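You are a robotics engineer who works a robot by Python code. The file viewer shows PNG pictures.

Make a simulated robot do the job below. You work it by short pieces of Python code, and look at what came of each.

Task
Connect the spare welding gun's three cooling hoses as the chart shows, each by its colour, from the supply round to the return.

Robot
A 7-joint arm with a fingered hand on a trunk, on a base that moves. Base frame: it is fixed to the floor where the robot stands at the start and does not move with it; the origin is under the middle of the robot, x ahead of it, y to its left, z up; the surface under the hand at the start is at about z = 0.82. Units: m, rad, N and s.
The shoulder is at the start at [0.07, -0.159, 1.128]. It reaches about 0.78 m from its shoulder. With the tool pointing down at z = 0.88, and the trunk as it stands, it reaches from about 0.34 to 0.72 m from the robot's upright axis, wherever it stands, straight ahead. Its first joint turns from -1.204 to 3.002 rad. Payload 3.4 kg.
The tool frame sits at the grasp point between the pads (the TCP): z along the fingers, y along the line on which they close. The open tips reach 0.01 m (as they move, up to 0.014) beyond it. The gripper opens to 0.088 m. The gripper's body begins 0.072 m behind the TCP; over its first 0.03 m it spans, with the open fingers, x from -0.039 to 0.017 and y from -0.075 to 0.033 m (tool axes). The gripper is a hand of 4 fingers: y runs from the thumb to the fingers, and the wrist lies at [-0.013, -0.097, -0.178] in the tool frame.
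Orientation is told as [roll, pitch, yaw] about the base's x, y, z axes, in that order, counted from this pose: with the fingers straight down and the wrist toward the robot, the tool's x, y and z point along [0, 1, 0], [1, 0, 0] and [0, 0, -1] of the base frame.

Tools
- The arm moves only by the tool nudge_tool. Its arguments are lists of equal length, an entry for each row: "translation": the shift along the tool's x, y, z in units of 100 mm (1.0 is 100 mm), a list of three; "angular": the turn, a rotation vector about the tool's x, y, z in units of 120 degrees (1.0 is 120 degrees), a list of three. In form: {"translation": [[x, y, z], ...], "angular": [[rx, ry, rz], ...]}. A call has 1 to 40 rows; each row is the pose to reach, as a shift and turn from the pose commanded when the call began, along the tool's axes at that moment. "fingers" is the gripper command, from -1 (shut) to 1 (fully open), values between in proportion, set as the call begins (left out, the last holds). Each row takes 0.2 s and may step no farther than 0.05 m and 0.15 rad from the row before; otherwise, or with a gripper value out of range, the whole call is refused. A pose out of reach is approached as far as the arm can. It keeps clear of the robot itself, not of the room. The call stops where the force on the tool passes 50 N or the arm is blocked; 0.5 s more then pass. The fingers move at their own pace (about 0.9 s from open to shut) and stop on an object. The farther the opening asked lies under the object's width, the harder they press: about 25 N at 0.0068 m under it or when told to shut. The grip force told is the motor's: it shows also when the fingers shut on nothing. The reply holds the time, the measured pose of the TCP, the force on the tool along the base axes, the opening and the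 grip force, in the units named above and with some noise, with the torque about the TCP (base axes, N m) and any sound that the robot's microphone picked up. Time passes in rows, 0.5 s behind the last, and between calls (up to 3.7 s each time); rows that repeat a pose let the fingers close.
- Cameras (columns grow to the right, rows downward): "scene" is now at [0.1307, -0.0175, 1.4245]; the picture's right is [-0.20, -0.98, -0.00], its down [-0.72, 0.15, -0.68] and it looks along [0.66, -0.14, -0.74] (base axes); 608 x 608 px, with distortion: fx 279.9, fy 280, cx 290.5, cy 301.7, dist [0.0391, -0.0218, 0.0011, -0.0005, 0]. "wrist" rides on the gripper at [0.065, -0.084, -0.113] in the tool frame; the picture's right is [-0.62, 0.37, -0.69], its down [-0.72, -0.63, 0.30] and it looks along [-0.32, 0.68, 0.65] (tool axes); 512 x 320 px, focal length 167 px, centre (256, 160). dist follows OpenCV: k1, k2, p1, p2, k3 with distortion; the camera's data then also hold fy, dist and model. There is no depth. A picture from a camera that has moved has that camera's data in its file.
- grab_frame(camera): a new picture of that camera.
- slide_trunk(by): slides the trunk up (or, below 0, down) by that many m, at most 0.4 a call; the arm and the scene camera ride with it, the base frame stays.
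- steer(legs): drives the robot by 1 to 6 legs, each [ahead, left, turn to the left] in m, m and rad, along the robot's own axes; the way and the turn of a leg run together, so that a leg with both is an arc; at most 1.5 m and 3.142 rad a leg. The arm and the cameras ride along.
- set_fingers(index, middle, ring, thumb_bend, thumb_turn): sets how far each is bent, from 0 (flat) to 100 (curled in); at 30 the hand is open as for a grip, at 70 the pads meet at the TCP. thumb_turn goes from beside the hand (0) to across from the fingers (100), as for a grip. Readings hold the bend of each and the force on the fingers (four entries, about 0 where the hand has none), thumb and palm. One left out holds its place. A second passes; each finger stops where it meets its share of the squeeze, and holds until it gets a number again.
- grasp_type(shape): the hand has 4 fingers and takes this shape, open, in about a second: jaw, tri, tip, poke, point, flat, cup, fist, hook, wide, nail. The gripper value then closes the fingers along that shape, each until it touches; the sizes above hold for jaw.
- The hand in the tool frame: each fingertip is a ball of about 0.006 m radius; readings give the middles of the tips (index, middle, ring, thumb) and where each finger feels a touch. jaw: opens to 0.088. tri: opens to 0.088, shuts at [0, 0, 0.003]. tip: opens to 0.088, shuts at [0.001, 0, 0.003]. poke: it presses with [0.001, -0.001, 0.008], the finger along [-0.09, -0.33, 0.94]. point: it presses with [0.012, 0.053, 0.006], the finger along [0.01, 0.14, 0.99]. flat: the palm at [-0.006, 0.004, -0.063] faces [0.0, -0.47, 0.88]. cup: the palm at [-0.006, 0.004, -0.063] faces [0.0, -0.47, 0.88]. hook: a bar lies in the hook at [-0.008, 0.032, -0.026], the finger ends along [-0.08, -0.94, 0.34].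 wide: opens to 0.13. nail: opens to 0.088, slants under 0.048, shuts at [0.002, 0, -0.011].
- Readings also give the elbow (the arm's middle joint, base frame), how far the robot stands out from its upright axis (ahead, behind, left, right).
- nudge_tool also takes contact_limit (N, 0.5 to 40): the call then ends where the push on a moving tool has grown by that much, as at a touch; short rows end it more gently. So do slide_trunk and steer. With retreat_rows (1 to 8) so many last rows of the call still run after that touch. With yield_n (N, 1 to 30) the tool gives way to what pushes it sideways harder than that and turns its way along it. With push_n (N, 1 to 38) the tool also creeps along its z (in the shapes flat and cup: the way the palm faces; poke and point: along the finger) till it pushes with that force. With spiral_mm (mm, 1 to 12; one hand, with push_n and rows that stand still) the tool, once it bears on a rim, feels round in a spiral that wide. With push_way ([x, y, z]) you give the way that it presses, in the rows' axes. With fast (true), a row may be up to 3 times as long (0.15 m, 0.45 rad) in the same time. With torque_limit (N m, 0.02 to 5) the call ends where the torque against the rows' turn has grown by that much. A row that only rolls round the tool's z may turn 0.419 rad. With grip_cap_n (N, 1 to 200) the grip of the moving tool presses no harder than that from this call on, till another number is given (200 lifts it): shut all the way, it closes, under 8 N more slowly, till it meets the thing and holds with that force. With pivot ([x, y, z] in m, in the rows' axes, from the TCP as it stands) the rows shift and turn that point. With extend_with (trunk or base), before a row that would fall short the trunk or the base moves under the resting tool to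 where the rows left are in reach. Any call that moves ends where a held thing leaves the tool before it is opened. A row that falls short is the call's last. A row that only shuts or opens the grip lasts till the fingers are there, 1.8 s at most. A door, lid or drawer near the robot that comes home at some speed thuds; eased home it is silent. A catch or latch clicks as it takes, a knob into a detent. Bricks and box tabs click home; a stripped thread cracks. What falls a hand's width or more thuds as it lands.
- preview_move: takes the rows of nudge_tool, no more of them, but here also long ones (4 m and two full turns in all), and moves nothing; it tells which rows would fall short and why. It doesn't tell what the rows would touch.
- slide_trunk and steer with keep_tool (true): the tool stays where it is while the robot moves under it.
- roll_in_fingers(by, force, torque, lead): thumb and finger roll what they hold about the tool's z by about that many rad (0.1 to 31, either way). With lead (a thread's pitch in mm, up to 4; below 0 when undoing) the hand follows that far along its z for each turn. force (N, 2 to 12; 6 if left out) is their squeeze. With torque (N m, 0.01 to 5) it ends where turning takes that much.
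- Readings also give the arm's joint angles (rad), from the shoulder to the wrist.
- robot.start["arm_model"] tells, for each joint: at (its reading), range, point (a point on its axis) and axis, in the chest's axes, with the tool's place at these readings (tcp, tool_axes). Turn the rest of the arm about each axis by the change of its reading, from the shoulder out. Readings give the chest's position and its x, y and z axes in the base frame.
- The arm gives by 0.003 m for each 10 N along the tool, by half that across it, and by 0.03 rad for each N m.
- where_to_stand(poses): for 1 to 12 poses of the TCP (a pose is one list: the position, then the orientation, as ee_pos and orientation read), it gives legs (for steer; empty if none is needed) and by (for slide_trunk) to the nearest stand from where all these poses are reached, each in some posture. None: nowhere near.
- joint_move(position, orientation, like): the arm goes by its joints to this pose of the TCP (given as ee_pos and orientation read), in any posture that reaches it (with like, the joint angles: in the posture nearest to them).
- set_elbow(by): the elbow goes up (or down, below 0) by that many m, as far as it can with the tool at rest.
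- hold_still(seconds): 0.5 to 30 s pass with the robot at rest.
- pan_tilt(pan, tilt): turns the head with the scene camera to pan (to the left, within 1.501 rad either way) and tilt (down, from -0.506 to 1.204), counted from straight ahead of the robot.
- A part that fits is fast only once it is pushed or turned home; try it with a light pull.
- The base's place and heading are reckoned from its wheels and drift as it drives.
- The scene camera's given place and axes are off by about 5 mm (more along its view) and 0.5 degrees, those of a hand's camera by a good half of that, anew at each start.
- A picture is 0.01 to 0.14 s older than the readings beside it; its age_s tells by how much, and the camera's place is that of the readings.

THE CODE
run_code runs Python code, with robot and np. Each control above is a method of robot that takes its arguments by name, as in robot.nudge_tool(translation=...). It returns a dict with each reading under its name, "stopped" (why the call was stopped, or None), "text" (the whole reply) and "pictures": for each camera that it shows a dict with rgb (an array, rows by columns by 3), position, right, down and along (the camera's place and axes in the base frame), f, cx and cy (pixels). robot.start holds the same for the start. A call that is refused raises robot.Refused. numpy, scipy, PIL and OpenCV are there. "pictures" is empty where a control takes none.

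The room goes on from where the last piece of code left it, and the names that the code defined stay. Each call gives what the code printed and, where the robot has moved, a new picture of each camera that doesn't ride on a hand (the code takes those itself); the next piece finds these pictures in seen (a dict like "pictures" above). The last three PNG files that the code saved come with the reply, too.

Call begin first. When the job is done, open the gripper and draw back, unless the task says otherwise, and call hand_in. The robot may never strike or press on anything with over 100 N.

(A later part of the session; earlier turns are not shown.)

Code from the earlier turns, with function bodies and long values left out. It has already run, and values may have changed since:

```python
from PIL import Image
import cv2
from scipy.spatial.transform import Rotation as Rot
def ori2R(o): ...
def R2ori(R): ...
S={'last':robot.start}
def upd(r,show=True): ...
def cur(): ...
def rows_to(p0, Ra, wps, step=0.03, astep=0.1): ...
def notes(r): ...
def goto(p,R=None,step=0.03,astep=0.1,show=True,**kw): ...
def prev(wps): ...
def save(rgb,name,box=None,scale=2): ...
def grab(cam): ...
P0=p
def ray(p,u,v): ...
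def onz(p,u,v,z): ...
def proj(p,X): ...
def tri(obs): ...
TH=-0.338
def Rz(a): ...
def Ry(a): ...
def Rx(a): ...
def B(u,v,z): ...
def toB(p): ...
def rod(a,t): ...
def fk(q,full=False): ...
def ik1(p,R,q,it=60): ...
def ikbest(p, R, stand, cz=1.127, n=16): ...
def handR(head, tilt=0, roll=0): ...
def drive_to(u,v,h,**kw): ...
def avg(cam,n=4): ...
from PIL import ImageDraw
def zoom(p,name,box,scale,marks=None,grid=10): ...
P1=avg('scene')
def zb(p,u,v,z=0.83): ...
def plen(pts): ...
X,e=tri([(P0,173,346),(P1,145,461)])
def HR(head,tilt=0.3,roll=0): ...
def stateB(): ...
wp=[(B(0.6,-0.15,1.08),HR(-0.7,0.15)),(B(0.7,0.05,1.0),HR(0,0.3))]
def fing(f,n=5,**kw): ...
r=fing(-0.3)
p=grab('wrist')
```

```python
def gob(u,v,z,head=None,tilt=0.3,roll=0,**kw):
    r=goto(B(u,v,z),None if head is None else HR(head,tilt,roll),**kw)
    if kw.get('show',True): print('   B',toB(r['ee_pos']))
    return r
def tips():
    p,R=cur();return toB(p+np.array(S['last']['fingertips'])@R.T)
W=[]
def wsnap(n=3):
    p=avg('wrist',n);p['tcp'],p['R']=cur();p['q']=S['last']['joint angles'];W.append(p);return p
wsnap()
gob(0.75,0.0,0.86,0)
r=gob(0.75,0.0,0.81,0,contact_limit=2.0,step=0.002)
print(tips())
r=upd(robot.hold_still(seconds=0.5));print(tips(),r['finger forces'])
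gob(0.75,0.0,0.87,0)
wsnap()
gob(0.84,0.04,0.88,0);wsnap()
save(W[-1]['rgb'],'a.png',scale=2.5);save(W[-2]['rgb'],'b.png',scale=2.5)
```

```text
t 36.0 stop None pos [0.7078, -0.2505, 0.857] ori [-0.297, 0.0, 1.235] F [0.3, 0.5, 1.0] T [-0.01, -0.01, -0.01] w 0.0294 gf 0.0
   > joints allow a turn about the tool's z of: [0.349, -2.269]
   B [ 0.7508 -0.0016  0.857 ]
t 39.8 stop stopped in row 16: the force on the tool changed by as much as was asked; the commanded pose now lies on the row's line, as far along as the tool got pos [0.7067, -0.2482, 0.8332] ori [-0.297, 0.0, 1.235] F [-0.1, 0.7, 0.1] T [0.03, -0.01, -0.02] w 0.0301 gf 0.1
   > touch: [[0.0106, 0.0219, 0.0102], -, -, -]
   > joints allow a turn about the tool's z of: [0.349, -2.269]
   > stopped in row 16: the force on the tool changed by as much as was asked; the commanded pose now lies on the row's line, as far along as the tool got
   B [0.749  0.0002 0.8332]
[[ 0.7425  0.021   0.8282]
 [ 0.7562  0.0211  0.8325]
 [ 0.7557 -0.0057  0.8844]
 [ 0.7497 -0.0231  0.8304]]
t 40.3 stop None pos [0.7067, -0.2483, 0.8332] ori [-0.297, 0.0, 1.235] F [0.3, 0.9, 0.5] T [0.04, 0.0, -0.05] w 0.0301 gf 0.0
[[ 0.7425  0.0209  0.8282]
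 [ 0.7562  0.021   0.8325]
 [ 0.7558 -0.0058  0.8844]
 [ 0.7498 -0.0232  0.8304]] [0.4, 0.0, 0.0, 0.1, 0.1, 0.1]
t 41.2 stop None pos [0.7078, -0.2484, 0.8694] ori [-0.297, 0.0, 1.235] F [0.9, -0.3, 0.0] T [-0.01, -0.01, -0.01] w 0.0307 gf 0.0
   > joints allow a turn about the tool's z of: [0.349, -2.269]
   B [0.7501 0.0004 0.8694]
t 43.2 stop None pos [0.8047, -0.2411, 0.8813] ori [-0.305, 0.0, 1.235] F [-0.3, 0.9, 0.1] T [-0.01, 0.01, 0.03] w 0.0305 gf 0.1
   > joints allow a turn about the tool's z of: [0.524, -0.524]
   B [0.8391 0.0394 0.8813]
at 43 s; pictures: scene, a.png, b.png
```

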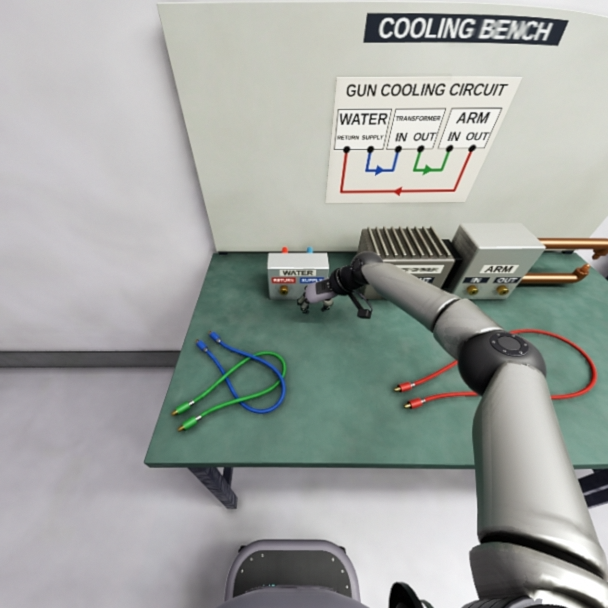

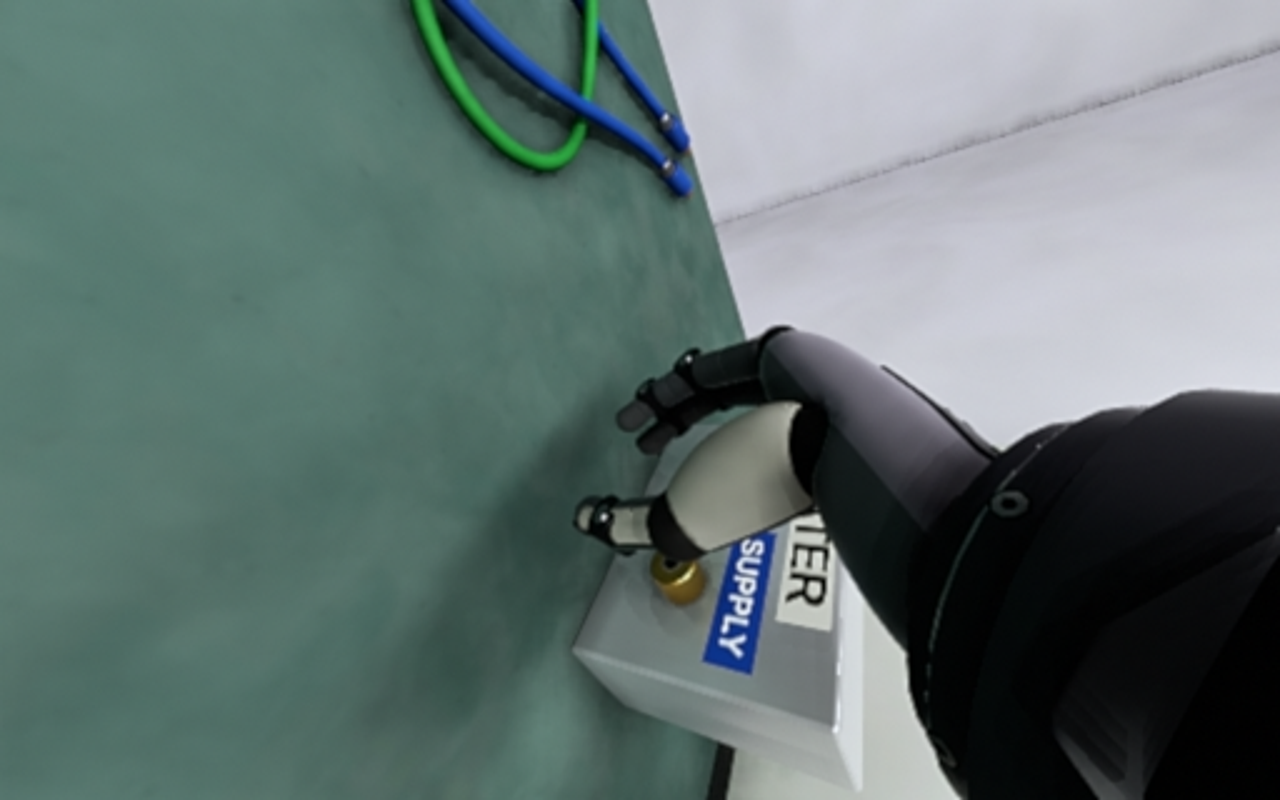

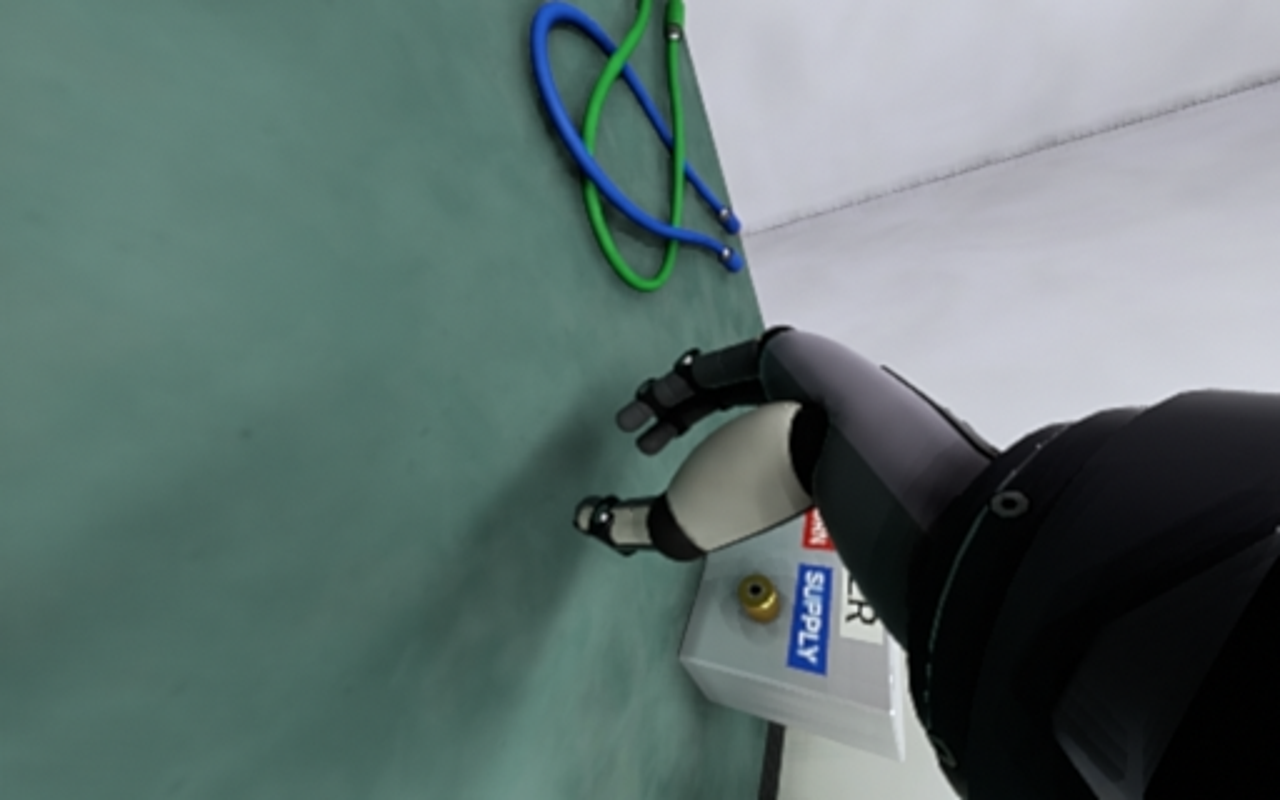

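```python
def hold(t=0.5,show=False):
    return upd(robot.hold_still(seconds=t),show)
for (u,v,z,h,t,ro) in [(0.82,0.08,0.93,0,0.3,0),(0.80,0.10,0.92,-0.6,0.3,0),(0.80,0.12,0.90,-1.1,0.1,0),(0.80,0.04,0.95,-0.9,0.5,0),(0.82,-0.04,0.93,-0.6,0.3,0),(0.84,0.0,0.95,0.4,0.5,0),(0.83,0.06,0.92,0,0.6,0)]:
    r=gob(u,v,z,h,t,ro,show=False);hold();wsnap()
    print(toB(r['ee_pos']))
ims=[Image.fromarray(p['rgb']) for p in W]
M=Image.new('RGB',(512*3,320*4))
for i,im in enumerate(ims):M.paste(im,(512*(i%3),320*(i//3)))
M.save('a.png')
```

```text
> joints allow a turn about the tool's z of: [0.524, -0.698]
[0.8197 0.0789 0.9283]
   > joints allow a turn about the tool's z of: [0.0, 0.0]
[0.8013 0.1005 0.9201]
   > joints allow a turn about the tool's z of: [1.745, -1.396]
[0.8005 0.1194 0.8996]
   > joints allow a turn about the tool's z of: [2.618, -1.92]
[0.8005 0.0404 0.9508]
   > joints allow a turn about the tool's z of: [0.0, -1.222]
[ 0.8182 -0.0391  0.9305]
   > joints allow a turn about the tool's z of: [4.887, -0.698]
[ 0.8398 -0.0006  0.9502]
   > joints allow a turn about the tool's z of: [0.175, -2.269]
[0.832  0.0598 0.9191]
at 59 s; pictures: scene, a.png
```

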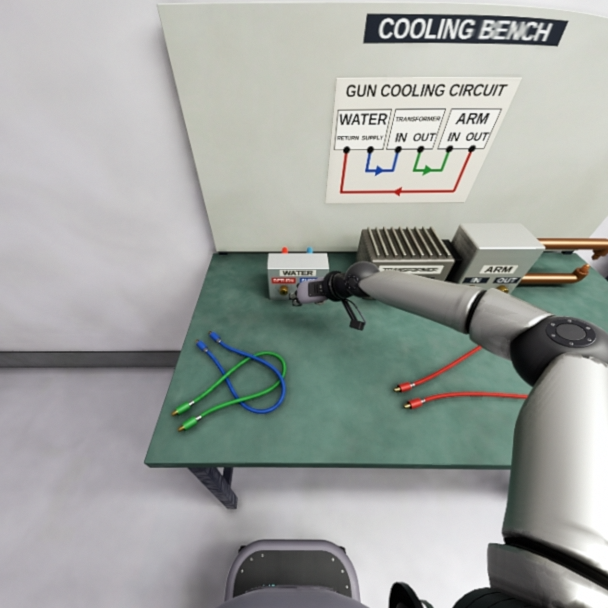

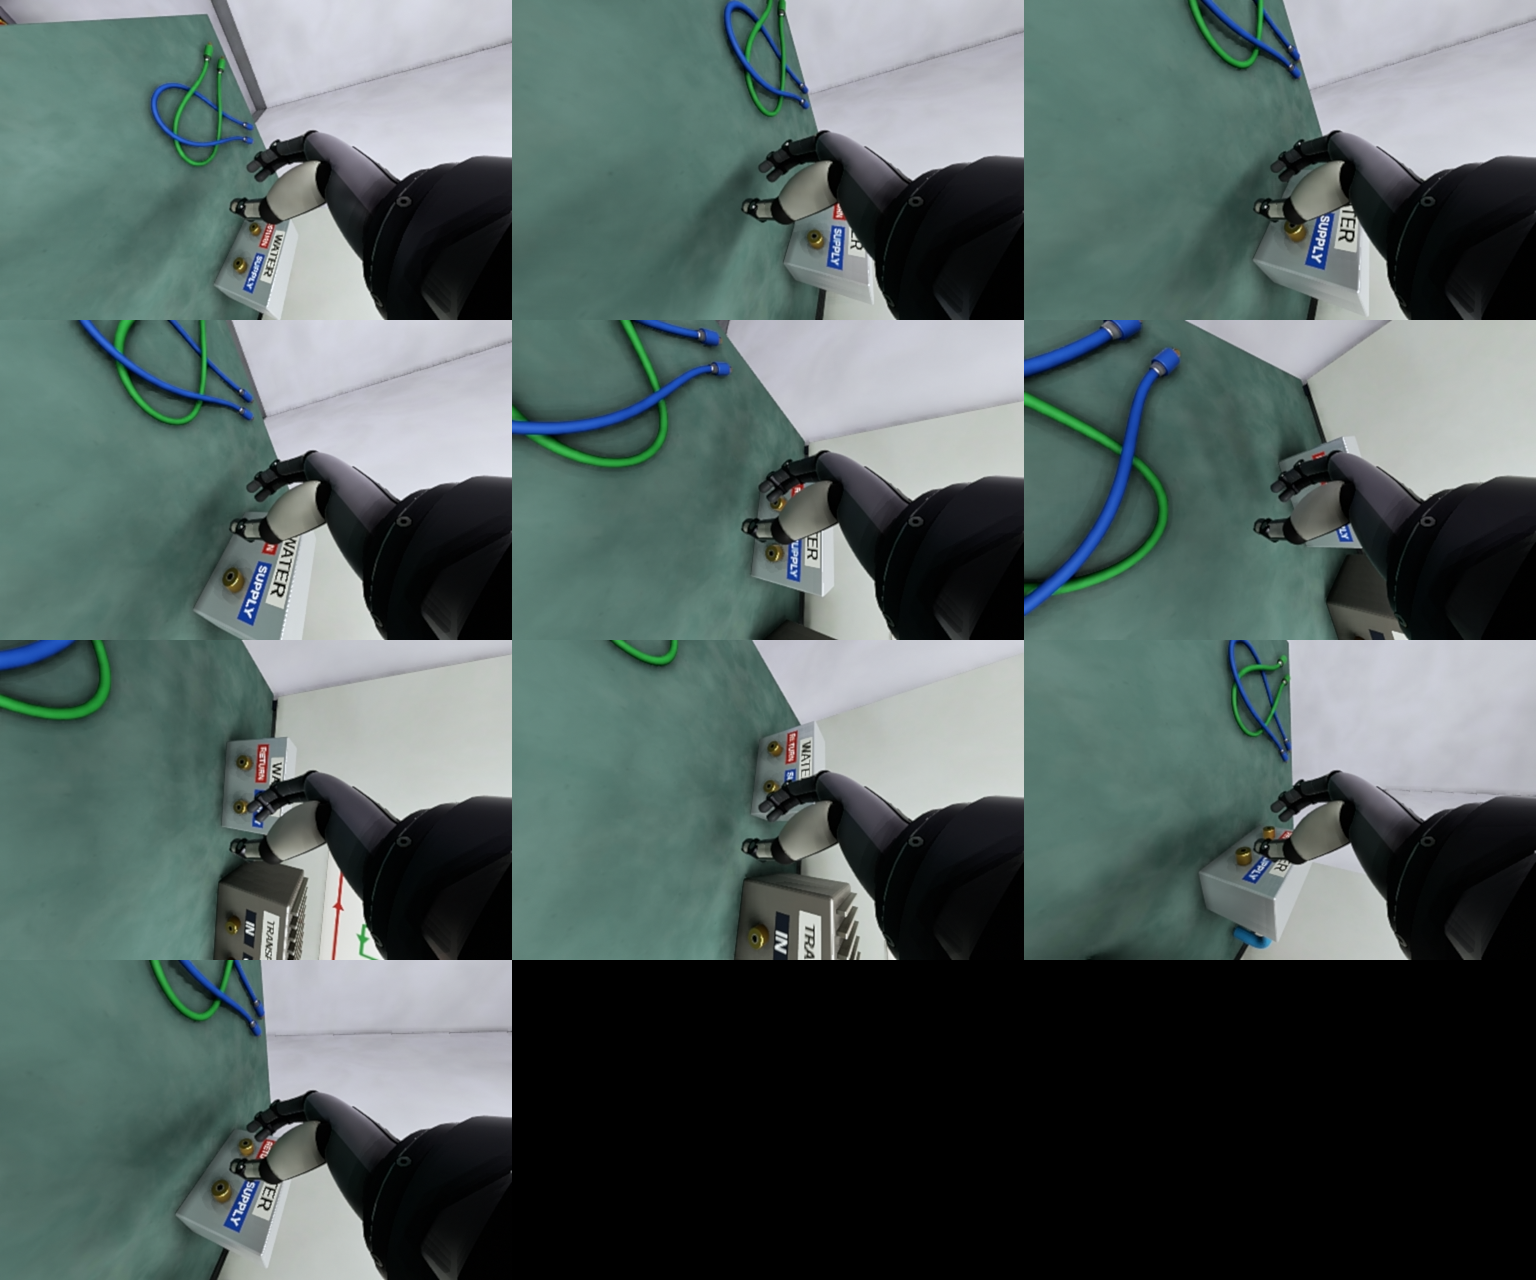

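```python
from scipy import ndimage as ndi
PORT={'ret':[0.92,0.121,0.868],'sup':[0.92,0.040,0.868],'tin':[0.92,-0.186,0.868],'tout':[0.92,-0.266,0.868],'ain':[0.92,-0.42,0.868],'aout':[0.92,-0.50,0.868]}
def hole(p,uv,rad=6):
    x0,y0=int(round(uv[0])),int(round(uv[1]));H=16;k=6
    im=np.pad(p['rgb'],((H,H),(H,H),(0,0)),mode='edge')[y0:y0+2*H+1,x0:x0+2*H+1].astype(np.float32)
    g=cv2.resize(im[...,0],None,fx=k,fy=k,interpolation=cv2.INTER_CUBIC)
    yel=cv2.resize((im[...,0]-im[...,2]),None,fx=k,fy=k,interpolation=cv2.INTER_CUBIC)
    f=g+yel
    d=ndi.gaussian_filter(f,1.3*k)-ndi.gaussian_filter(f,3*k)
    yy,xx=np.mgrid[:g.shape[0],:g.shape[1]];X=(xx+0.5)/k-0.5-H+x0;Y=(yy+0.5)/k-0.5-H+y0
    m=((X-uv[0])**2+(Y-uv[1])**2<rad**2)&(ndi.gaussian_filter(yel,3.5*k)>12)
    if not m.any(): return None
    i=np.argmin(np.where(m,d,1e9));return np.array([X.flat[i],Y.flat[i]])
def sheet(items,name,H=16,k=7,cols=6):
    n=len(items);M=Image.new('RGB',(cols*(2*H+1)*k,((n-1)//cols+1)*(2*H+1)*k))
    for j,(p,uv,marks,lab) in enumerate(items):
        x0,y0=int(round(uv[0])),int(round(uv[1]))
        im=Image.fromarray(p['rgb']).crop((x0-H,y0-H,x0+H+1,y0+H+1)).resize(((2*H+1)*k,)*2,Image.BICUBIC);d=ImageDraw.Draw(im)
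        for m,c in zip(marks,[(255,0,255),(0,255,255),(255,0,0)]):
            if m is None: continue
            X=(m[0]-x0+H+0.5)*k;Y=(m[1]-y0+H+0.5)*k;d.line([X-4,Y,X+4,Y],fill=c);d.line([X,Y-4,X,Y+4],fill=c)
        d.text((3,3),lab+' %d,%d'%(x0,y0),fill=(255,255,0));M.paste(im,((j%cols)*(2*H+1)*k,(j//cols)*(2*H+1)*k))
    M.save(name)
items=[];OBS=[]
for i,n in [(0,'ret'),(0,'sup'),(1,'sup'),(3,'sup'),(4,'sup'),(6,'ret'),(6,'sup'),(6,'tin'),(7,'ret'),(7,'sup'),(7,'tin'),(8,'sup'),(8,'ret'),(9,'sup'),(9,'ret'),(2,'sup')]:
    uv=proj(W[i],B(*PORT[n]))[0];h=hole(W[i],uv);items.append((W[i],uv,[h,uv],'%d %s'%(i,n)));OBS.append((i,n,h))
sheet(items,'a.png')
```

```text
at 59 s; pictures: a.png
```

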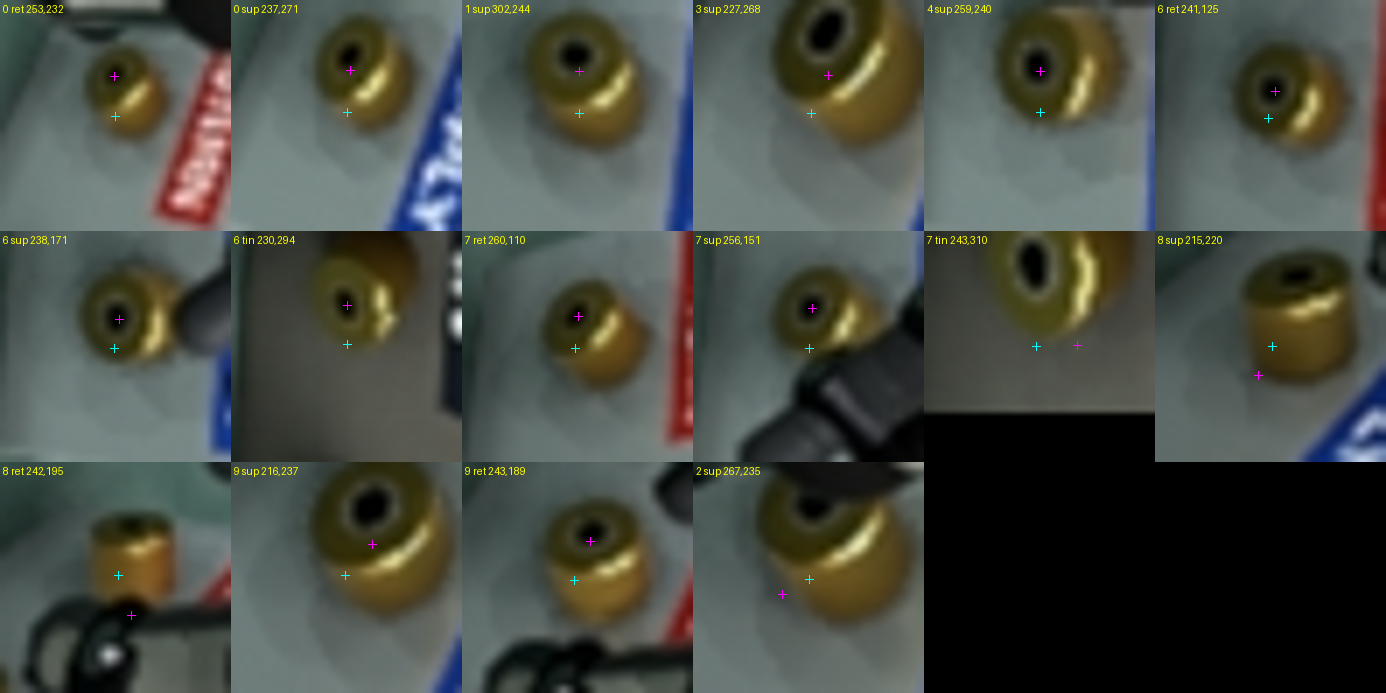

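```python
def hole(p,uv,rad=4):
    x0,y0=int(round(uv[0])),int(round(uv[1]));H=16;k=6
    im=np.pad(p['rgb'],((H,H),(H,H),(0,0)),mode='edge')[y0:y0+2*H+1,x0:x0+2*H+1].astype(np.float32)
    g=cv2.resize(im[...,0]+im[...,1],None,fx=k,fy=k,interpolation=cv2.INTER_CUBIC)
    d=ndi.gaussian_filter(g,0.8*k)
    yy,xx=np.mgrid[:g.shape[0],:g.shape[1]];X=(xx+0.5)/k-0.5-H+x0;Y=(yy+0.5)/k-0.5-H+y0
    m=((X-uv[0])**2+(Y-uv[1])**2<rad**2)
    i=np.argmin(np.where(m,d,1e9));mn=g.flat[i]
    thr=mn+0.5*(90-mn)
    lab,_=ndi.label(g<thr);mm=(lab==lab.flat[i])&((X-X.flat[i])**2+(Y-Y.flat[i])**2<25)
    w=(thr-g)*mm
    return np.array([(w*X).sum()/w.sum(),(w*Y).sum()/w.sum()])
man={(0,'ret'):(253,226),(0,'sup'):(237.5,262.5),(1,'sup'):(301.6,235.5),(3,'sup'):(228.5,256),(4,'sup'):(259,233),(6,'ret'):(242,121.5),(6,'sup'):(238.5,167),(6,'tin'):(230,288),(7,'ret'):(260,105.5),(7,'sup'):(256,145.5),(7,'tin'):(242.3,298.5),(8,'sup'):(219,210),(8,'ret'):(244.3,187.5),(9,'sup'):(219.5,227),(9,'ret'):(245.3,182.7)}
OBS=[(i,n,hole(W[i],uv,2)) for (i,n),uv in man.items()]
sheet([(W[i],h,[h],'%d %s'%(i,n)) for i,n,h in OBS],'a.png')
from scipy.optimize import least_squares
# nominal camera in tool frame
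cs=np.array([p['R'].T@(p['position']-p['tcp']) for p in W]);print(cs.mean(0),cs.std(0))
Rs=[p['R'].T@np.stack([p['right'],p['down'],p['along']],1) for p in W];RC=Rot.from_matrix(Rs).mean().as_matrix();CC=cs.mean(0);print(RC,(Rot.from_matrix(Rs)*Rot.from_matrix(RC).inv()).as_rotvec().std(0))
def corr(p,x):
    q=dict(p);Rc=np.stack([p['right'],p['down'],p['along']],1)
    q['position']=p['position']+Rc@x[:3];R2=Rc@Rot.from_rotvec(x[3:6]).as_matrix()
    q['right'],q['down'],q['along']=R2.T;return q
names=['ret','sup','tin']
def res(x):
    e=[(proj(corr(W[i],x),B(*x[6+3*names.index(n):9+3*names.index(n)]))[0]-h)/0.4 for i,n,h in OBS]
    return np.r_[np.ravel(e),x[:3]/0.003,x[3:6]/0.005]
s=least_squares(res,np.r_[np.zeros(6),np.ravel([PORT[n] for n in names])],x_scale=0.01)
print(s.x[:6],s.x[6:].reshape(-1,3));print((s.fun[:-6]*0.4).reshape(-1,2).round(1).tolist());print(np.sqrt(np.diag(np.linalg.inv(s.jac.T@s.jac))))
```

```text
[ 0.0646 -0.085  -0.1133] [0.0007 0.0008 0.001 ]
[[-0.6198 -0.7147 -0.3241]
 [ 0.3685 -0.6297  0.6839]
 [-0.6928  0.3045  0.6537]] [0.0012 0.0015 0.0007]
[-0.0025  0.003  -0.0061 -0.0052  0.0034 -0.0066] [[ 0.9124  0.1228  0.8705]
 [ 0.9132  0.0434  0.8701]
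 [ 0.9097 -0.1766  0.8725]]
[[0.0, 0.1], [0.2, 0.0], [0.4, -0.4], [-0.4, 0.1], [0.1, 0.1], [-0.1, 0.1], [-0.0, -0.0], [0.0, -0.0], [0.1, -0.2], [-0.0, 0.2], [-0.0, 0.0], [0.3, 0.5], [0.2, 0.2], [-0.3, -0.2], [-0.2, -0.2]]
[0.0018 0.0012 0.0012 0.0031 0.0032 0.0025 0.0011 0.001  0.0019 0.0007
 0.0009 0.0019 0.002  0.0015 0.0021]
at 59 s; pictures: a.png
```

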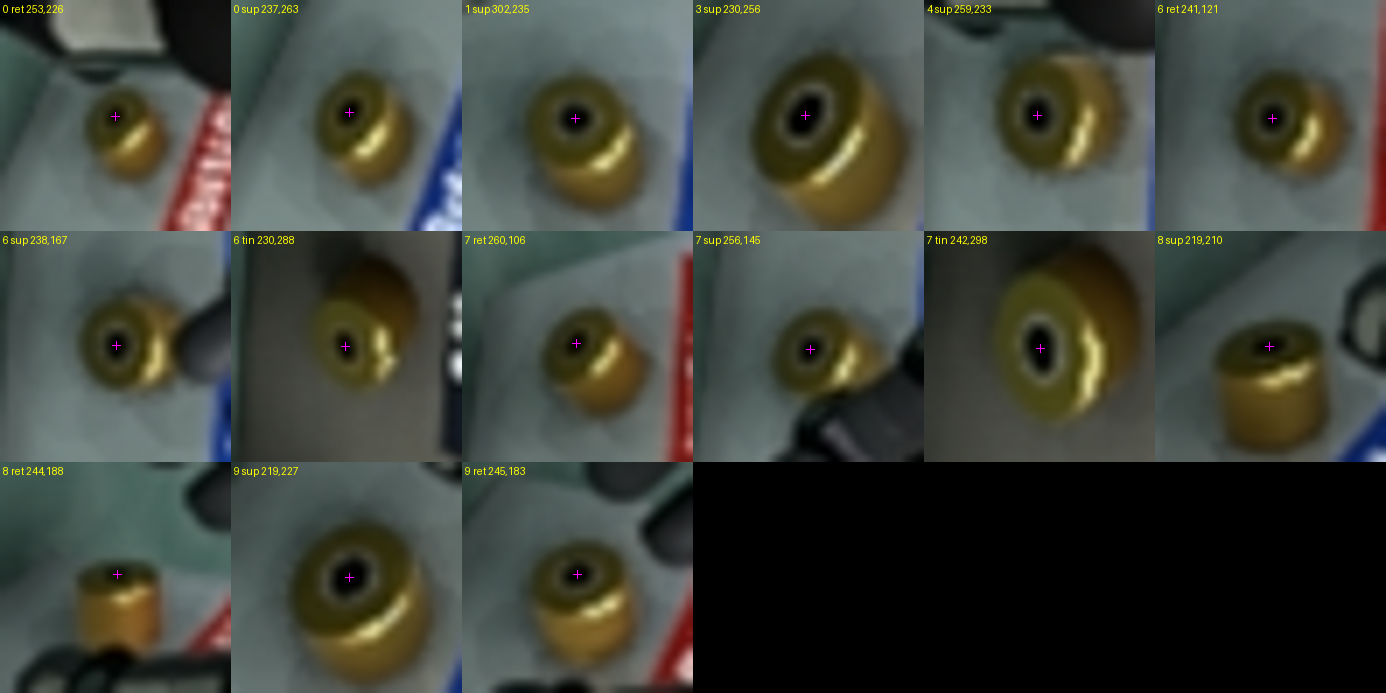

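```python
CAL=s.x[:6].copy()
def toolcam(x=None):
    return corr({'position':CC,'right':RC[:,0],'down':RC[:,1],'along':RC[:,2],'f':167.4,'cx':256.,'cy':160.},CAL if x is None else x)
ft=np.array([[0.0074,0.0214,0.003],[-0.0076,0.0212,0.003],[0,-0.0217,0.0035]])
zoom(W[1],'a.png',(215,130,315,235),9,marks=list(proj(toolcam(),ft))+list(proj(toolcam(np.zeros(6)),ft)))
print(proj(toolcam(),ft),proj(toolcam(np.zeros(6)),ft))
t=0.3;ax=np.array([-np.cos(t),0,np.sin(t)]);print(proj(toolcam(),[np.array([0,0,0.003])+ax*s_ for s_ in (-0.025,-0.013,0,0.013,0.027)]))
gob(0.75,0.1,0.98,0.2,0.3)
for st in [(0.23,0.2,0.5),(0.23,0.15,0.6),(0.23,0.2,0.7),(0.23,0.25,0.4)]:
    print(st,ikbest([0.79,0.305,0.83],handR(0.84,0.3),st)[:2],ikbest([0.9,0.04,0.87],handR(0,0.3),st)[:2],ikbest([0.8,-0.18,0.85],handR(0,0.3),st)[:2])
```

```text
[[252.0926 165.1972]
 [260.7776 175.2767]
 [237.9673 203.3575]] [[250.0712 169.3465]
 [259.2082 179.643 ]
 [235.0793 209.921 ]]
[[236.9098 165.4908]
 [242.6046 175.3085]
 [248.288  185.1068]
 [253.5242 194.1341]
 [258.7212 203.0938]]
t 60.2 stop None pos [0.7393, -0.1558, 0.9784] ori [-0.305, 0.003, 1.437] F [-0.3, 0.5, 0.4] T [-0.01, 0.01, -0.03] w 0.0305 gf 0.1
   > joints allow a turn about the tool's z of: [1.396, -2.094]
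   B [0.7491 0.0982 0.9784]
(0.23, 0.2, 0.5) (np.float64(0.98), array([ 1.56,  0.85,  1.16,  1.25, -0.66, -1.01, -2.02])) (np.float64(1.03), array([ 1.65,  1.31,  1.14,  1.06, -0.67, -0.97, -1.78])) (np.float64(0.52), array([ 2.45,  1.7 ,  0.44,  0.79, -0.74, -1.38, -2.2 ]))
(0.23, 0.15, 0.6) (np.float64(1.02), array([ 1.5 ,  0.89,  1.25,  1.24, -0.73, -0.99, -1.93])) (np.float64(1.13), array([ 1.75,  1.42,  1.06,  1.21, -0.75, -0.88, -1.65])) (np.float64(0.56), array([ 2.06,  0.97, -0.99,  1.08, -1.91,  1.45,  0.2 ]))
(0.23, 0.2, 0.7) (np.float64(1.01), array([ 1.56,  1.19,  1.17,  1.4 , -0.72, -0.99, -1.99])) (np.float64(0.95), array([ 1.41,  1.62,  1.41,  1.12, -0.71, -1.  , -1.79])) (np.float64(0.53), array([ 2.01,  1.9 ,  0.98,  0.68, -0.83, -1.48, -2.26]))
(0.23, 0.25, 0.4) (np.float64(0.92), array([ 1.53,  0.83,  1.21,  1.22, -0.69, -1.09, -2.07])) (np.float64(0.82), array([ 1.79,  1.1 ,  0.75,  0.85, -0.29, -1.04, -2.02])) (-1, None)
at 60 s; pictures: scene, a.png
```

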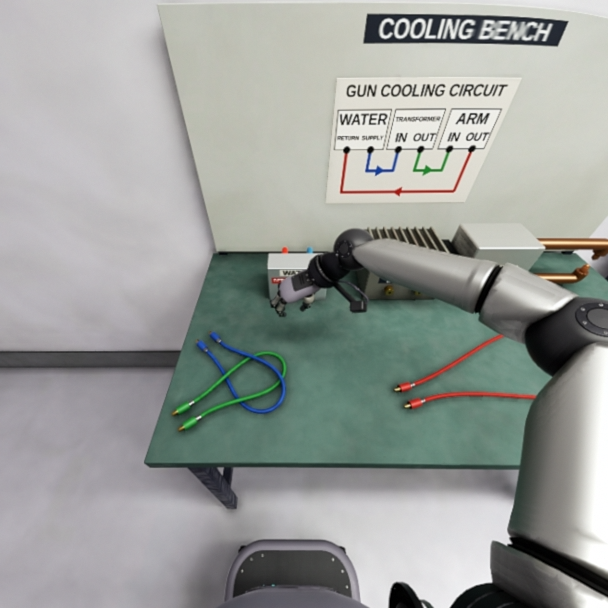

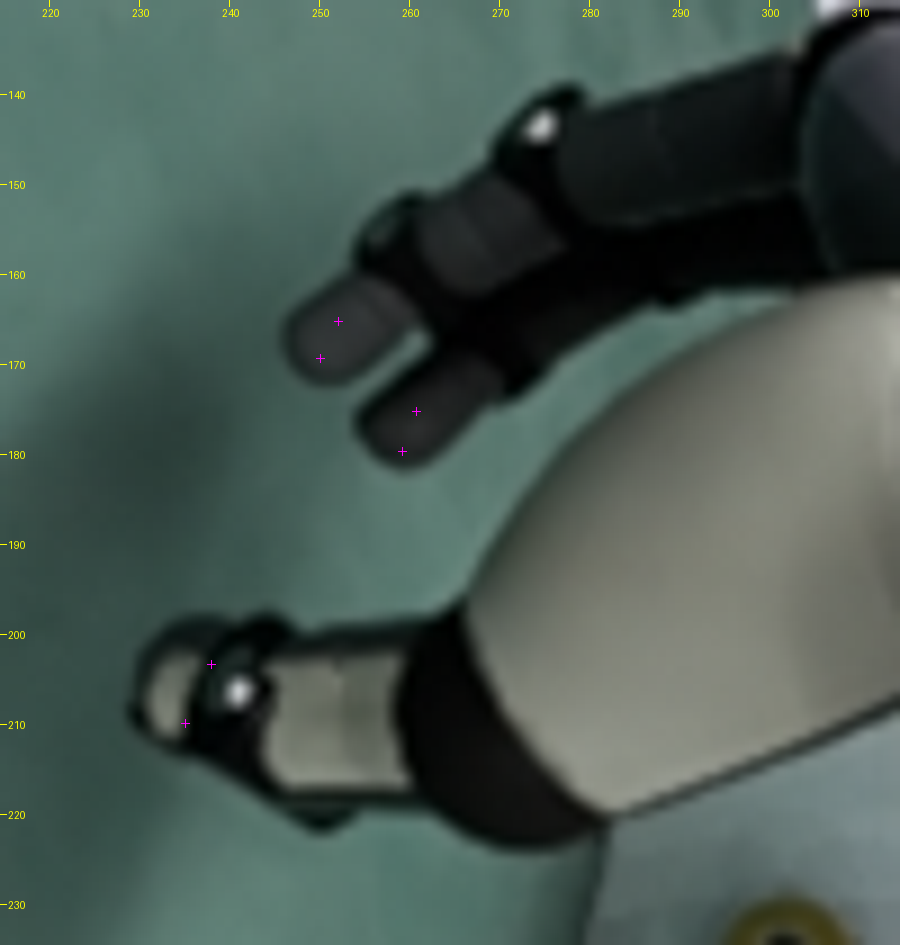

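```python
FT_OBS=[(ft[0],(251.2,166.7)),(ft[1],(259.7,176.0)),(ft[2],(236.5,205.0))]
def res(x):
    e=[(proj(corr(W[i],x),B(*x[6+3*names.index(n):9+3*names.index(n)]))[0]-h)/0.4 for i,n,h in OBS]
    f=[(proj(toolcam(x),a)[0]-b)/0.8 for a,b in FT_OBS]
    return np.r_[np.ravel(e),np.ravel(f),(x[8]-x[11])/0.0005,(x[14]-x[11])/0.0005,x[:3]/0.003,x[3:6]/0.005]
s=least_squares(res,s.x,x_scale=0.01);print(s.x[:6],s.x[6:].reshape(-1,3),s.fun.round(1));CAL=s.x[:6].copy()
def wsnap(n=3):
    p=corr(avg('wrist',n),CAL);p['tcp'],p['R']=cur();p['q']=S['last']['joint angles'];p['cal']=CAL.copy();W.append(p);return p
gob(0.68,-0.05,1.02,-0.1,0.3)
r=drive_to(0.225,0.15,0.55)
r=upd(robot.pan_tilt(pan=-0.45,tilt=0.9))
gob(0.76,0.27,0.92,0.84,0.3);hold();p=wsnap()
print(S['last']['joint angles'])
save(p['rgb'],'a.png',scale=2.5)
```

```text
[-0.0013  0.0021 -0.0062 -0.0048  0.0023 -0.0074] [[ 0.9119  0.1238  0.8712]
 [ 0.9126  0.0443  0.8711]
 [ 0.9127 -0.1773  0.8714]] [ 0.   0.4  0.5  0.   1.3 -1.  -1.2  0.1 -0.3  0.5 -0.6  0.3 -0.3  0.2
 -0.3 -1.2 -0.2 -0.7 -0.3  0.2 -0.4  0.6  1.5  1.3  0.9  0.9 -0.2 -0.4
 -0.5 -0.3 -0.1 -0.7  0.2  0.2  0.4 -0.7  0.1  0.6 -0.4  0.7 -2.1 -1.
  0.5 -1.5]
t 61.9 stop None pos [0.6228, -0.2706, 1.0208] ori [-0.301, 0.001, 1.135] F [0.2, 0.3, -0.3] T [0.03, 0.0, -0.01] w 0.0305 gf 0.1
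   > joints allow a turn about the tool's z of: [3.142, -2.618]
   B [ 0.6773 -0.0488  1.0208]
t 64.1 stop None pos [0.7603, 0.014, 1.0198] ori [-0.3, 0.001, 1.677] F [1.0, -0.1, -0.2] T [0.02, -0.01, 0.0] w 0.0305 gf 0.1
stand [0.225 0.146] 0.539
t 65.4 stop None pos [0.7603, 0.0139, 1.0198] ori [-0.3, 0.001, 1.677] F [-0.3, -0.2, -0.5] T [0.01, -0.02, -0.01] w 0.0305 gf 0.0
t 66.9 stop None pos [0.8058, 0.0031, 0.9224] ori [-0.298, 0.001, 2.073] F [-0.1, -0.6, -0.4] T [0.0, 0.0, 0.0] w 0.0305 gf 0.0
   > joints allow a turn about the tool's z of: [0.873, -1.92]
   B [0.7592 0.2701 0.9224]
[1.836, 0.986, 1.086, 1.517, -0.709, -1.03, -1.777]
at 67 s; pictures: scene, a.png
```

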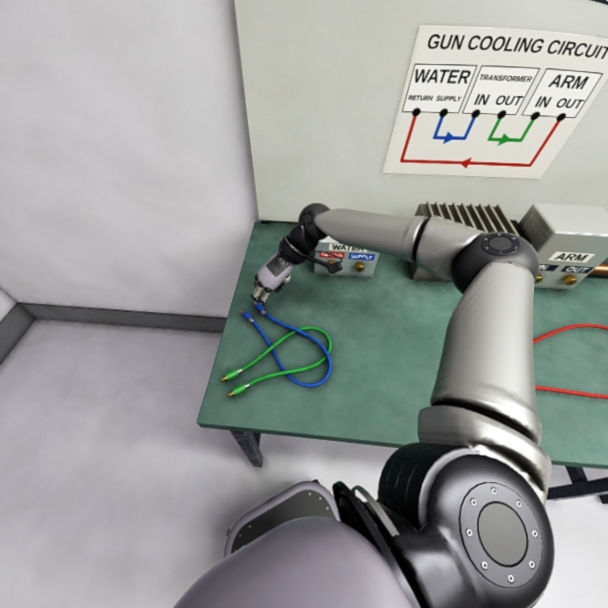

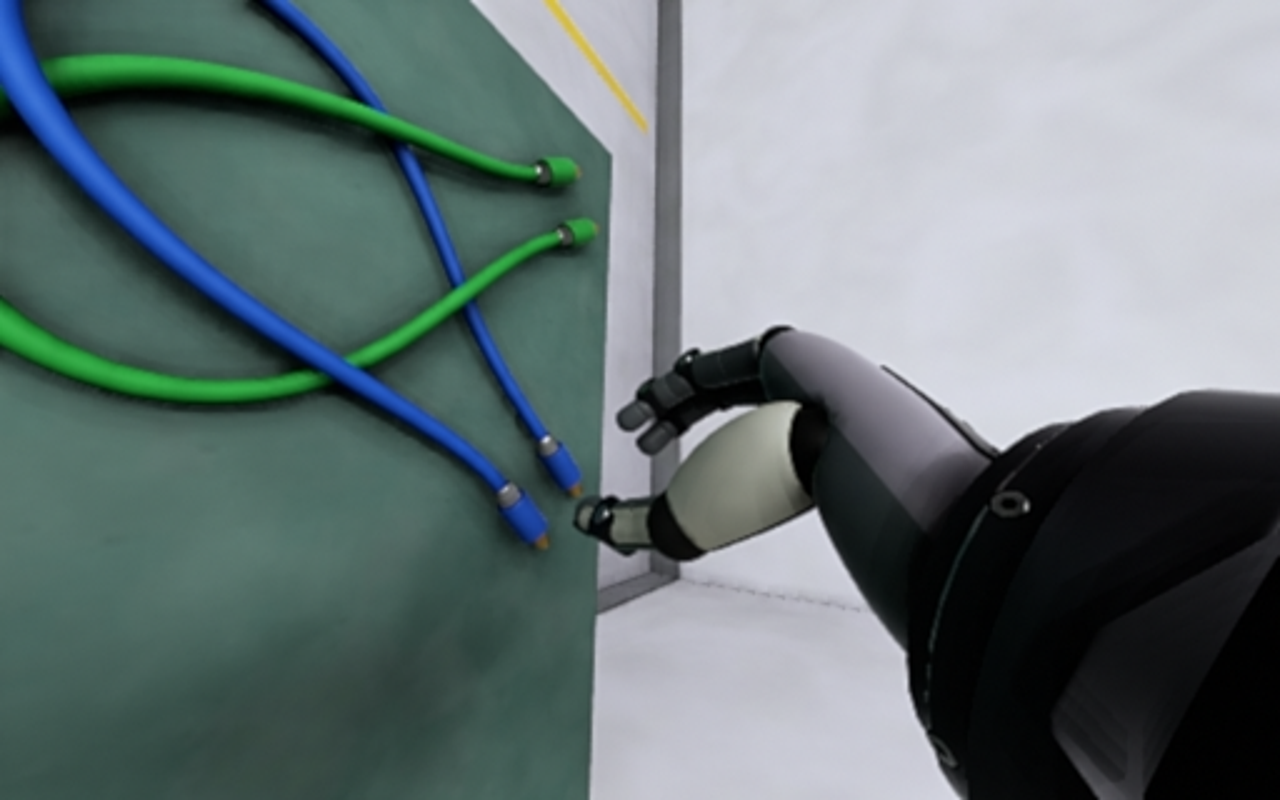

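```python
gob(0.76,0.33,0.88,1.5,0.3);hold();p=wsnap()
def plugpts(c,head,pitch=0,ss=(-0.025,-0.013,0,0.013,0.027)):
    a=Rz(TH)@np.array([np.cos(head)*np.cos(pitch),np.sin(head)*np.cos(pitch),np.sin(pitch)]);return np.array([B(*c)+a*s_ for s_ in ss])
def around(p,X,name,H=45,k=10,marks=None):
    uv=proj(p,X)[0];x,y=int(uv[0]),int(uv[1]);zoom(p,name,(x-H,y-H,x+H,y+H),k,marks=marks)
c=[0.785,0.305,0.829]
around(W[-1],B(*c),'a.png');around(W[-2],B(*c),'b.png')
```

```text
t 69.4 stop None pos [0.8279, 0.0593, 0.8783] ori [-0.305, -0.003, 2.732] F [0.4, 0.6, -1.4] T [0.01, -0.01, -0.01] w 0.0305 gf 0.0
   > joints allow a turn about the tool's z of: [6.283, -0.873]
   B [0.7614 0.3305 0.8783]
at 70 s; pictures: scene, a.png, b.png
```

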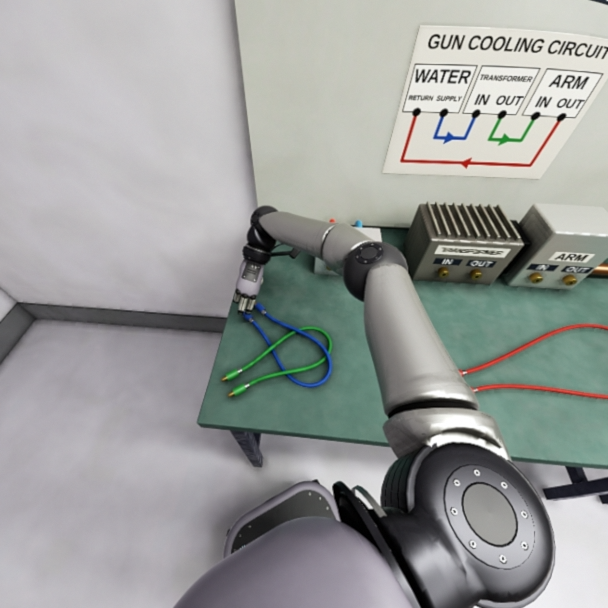

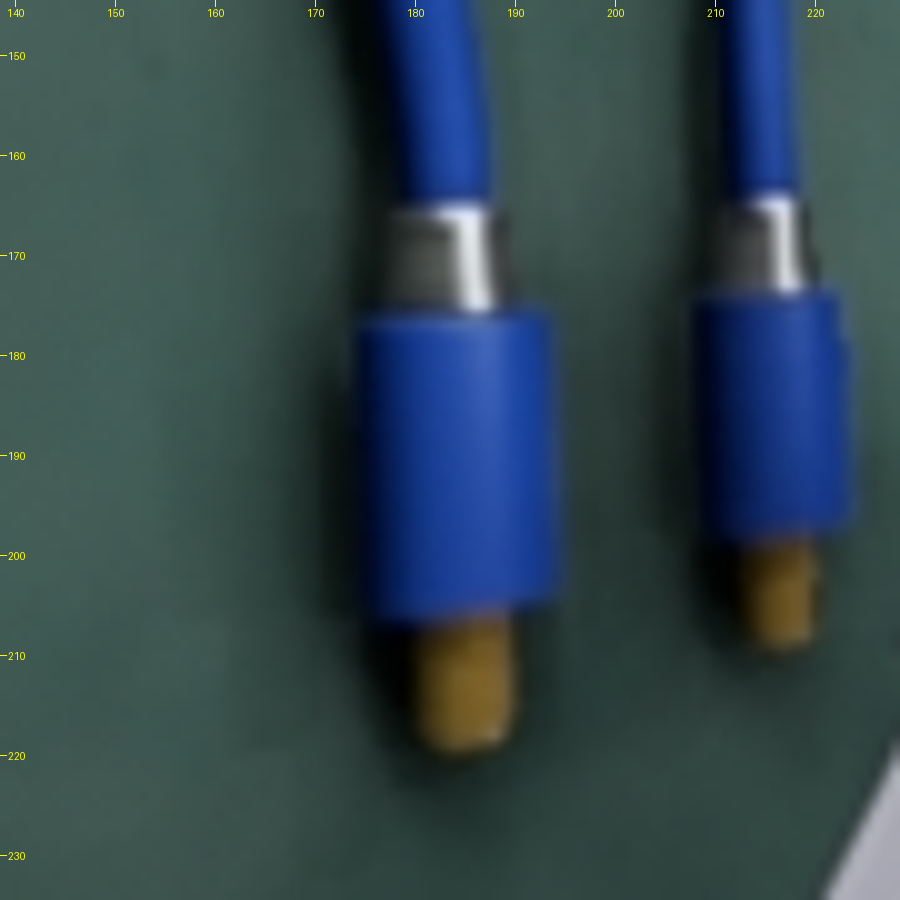

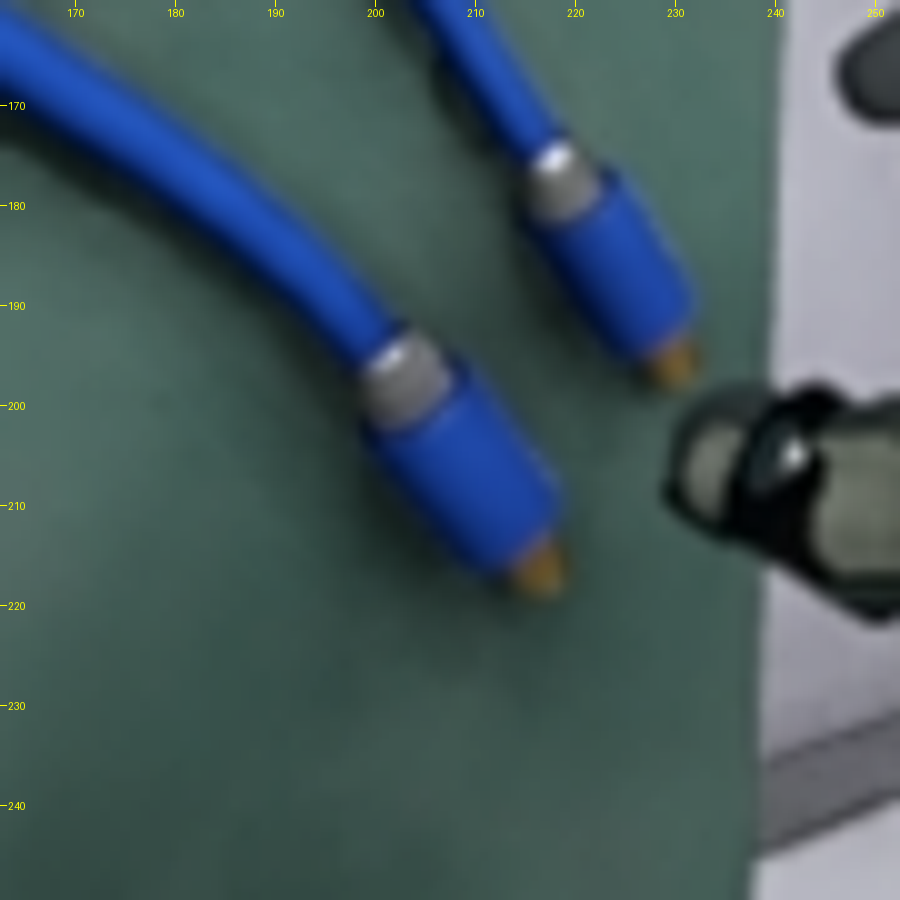

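```python
DIM=dict(rb=0.008,hb=0.013,rn=0.004,ln=0.012,rf=0.0055,lf=0.010)
def circ(c,a,r,n=24):
    e1=np.cross(a,[0.1,0.2,1]);e1/=np.linalg.norm(e1);e2=np.cross(a,e1);t=np.linspace(0,2*np.pi,n,endpoint=False)
    return c+r*(np.outer(np.cos(t),e1)+np.outer(np.sin(t),e2))
def parts(c,a,D):
    h=D['hb'];L=h+D['ln']
    return [('hose',np.vstack([circ(c-a*(h+D['lf']+0.008),a,0.004),circ(c-a*(h+D['lf']),a,0.004)])),
      ('fer',np.vstack([circ(c-a*(h+D['lf']),a,D['rf']),circ(c-a*h,a,D['rf'])])),
      ('bar',np.vstack([circ(c-a*h,a,D['rb']),circ(c+a*h,a,D['rb'])])),
      ('nip',np.vstack([circ(c+a*h,a,D['rn']),circ(c+a*(L-0.002),a,D['rn']),circ(c+a*L,a,D['rn']-0.0015)]))]
def hulls(p,c,a,D):
    ps=parts(c,a,D)
    if (p['position']-c)@a<0: ps=ps[::-1]
    out=[]
    for n,X in ps:
        uv=proj(p,X);i=cv2.convexHull(uv.astype(np.float32),returnPoints=False).ravel();out.append((n,uv[i]))
    return out
def softpoly(poly,XX,YY,w=0.55):
    e=np.roll(poly,-1,0)-poly;L=np.linalg.norm(e,axis=1);k=L>1e-6;n=np.stack([e[k,1],-e[k,0]],1)/L[k,None];q=poly[k]
    if ((poly.mean(0)-q)*n).sum(1).mean()>0:n=-n
    d=(XX[...,None]*n[:,0]+YY[...,None]*n[:,1]-(q*n).sum(1)).max(-1)
    return 1/(1+np.exp(np.clip(d/w,-30,30)))
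def cmaps(rgb,col):
    f=rgb.astype(float);R,G,Bb=f[...,0],f[...,1],f[...,2]
    if col=='b': m=np.clip(((Bb-np.maximum(R,G))/(Bb+15)-0.08)/0.3,0,1)
    elif col=='g': m=np.clip(((G-np.maximum(R,Bb))/(G+15)-0.2)/0.25,0,1)
    else: m=np.clip(((R-np.maximum(G,Bb))/(R+15)-0.2)/0.25,0,1)
    br=np.clip(((np.minimum(R,G)-Bb)/(R+25)-0.05)/0.25,0,1)*(R>G*0.95)*(1-m)
    return m,br
def mkview(p,c,a,col,D=None,pad=5,occ=None):
    uv=np.vstack([h for n,h in hulls(p,c,a,D or DIM) if n!='hose']);x0,y0=np.maximum(np.floor(uv.min(0)-pad).astype(int),0);x1,y1=np.minimum(np.ceil(uv.max(0)+pad).astype(int),p['rgb'].shape[1::-1])
    YY,XX=np.mgrid[y0:y1,x0:x1].astype(float);m,br=cmaps(p['rgb'][y0:y1,x0:x1],col)
    hull=uv[cv2.convexHull(uv.astype(np.float32),returnPoints=False).ravel()]
    w=(softpoly(hull,XX,YY,pad/2.2)>0.1).astype(float)
    if occ is not None: w=w*(1-occ[y0:y1,x0:x1])
    return (p,XX,YY,m,br,w)
def vres(V,c,a,D):
    p,XX,YY,m,br,w=V;M=np.zeros_like(m);Br=np.zeros_like(m)
    for n,h in hulls(p,c,a,D):
        s_=softpoly(h,XX,YY);M=M*(1-s_)+s_*(n in('bar','hose'));Br=Br*(1-s_)+s_*(n=='nip')
    return np.r_[((M-m)*w).ravel(),((Br-br)*w).ravel()]
def axB(head,pitch): return Rz(TH)@np.array([np.cos(head)*np.cos(pitch),np.sin(head)*np.cos(pitch),np.sin(pitch)])
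def overlay(ps,c,a,name,D=None,H=30,k=9,extra=None):
    M=Image.new('RGB',(len(ps)*2*H*k,2*H*k))
    for j,p in enumerate(ps):
        uv=proj(p,c)[0];x0,y0=int(uv[0])-H,int(uv[1])-H
        im=Image.fromarray(p['rgb']).crop((x0,y0,x0+2*H,y0+2*H)).resize((2*H*k,)*2,Image.BICUBIC);d=ImageDraw.Draw(im)
        for n,h in hulls(p,c,a,D or DIM):
            if n=='hose':continue
            q=[tuple((v-[x0,y0]+0.5)*k) for v in h];d.line(q+q[:1],fill=(255,255,0))
        if extra is not None:
            for v in proj(p,extra):
                X,Y=(v-[x0,y0]+0.5)*k;d.line([X-4,Y,X+4,Y],fill=(255,0,255));d.line([X,Y-4,X,Y+4],fill=(255,0,255))
        M.paste(im,(j*2*H*k,0))
    M.save(name)
x=np.r_[0.785,0.305,0.829,0.84,0,[DIM[k] for k in DIM][:4]]
for it in range(3):
    D=dict(DIM,**dict(zip(DIM,x[5:])));Vs=[mkview(p,B(*x[:3]),axB(*x[3:5]),'b',D) for p in W[-2:]]
    f=lambda x:np.concatenate([vres(V,B(*x[:3]),axB(*x[3:5]),dict(DIM,**dict(zip(DIM,x[5:])))) for V in Vs])
    x=least_squares(f,x,x_scale=[.001]*3+[.05]*2+[.001]*4,diff_step=None).x;print(x)
overlay(W[-2:],B(*x[:3]),axB(*x[3:5]),'a.png',dict(DIM,**dict(zip(DIM,x[5:]))))
```

```text
[ 0.7853  0.3046  0.83    0.8035 -0.0057  0.0088  0.0137  0.0043  0.0124]
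[ 0.7853  0.3047  0.8299  0.8024 -0.0024  0.0088  0.0137  0.0043  0.0124]
[ 0.7853  0.3047  0.8299  0.8024 -0.0024  0.0088  0.0137  0.0043  0.0124]
at 70 s; pictures: a.png
```

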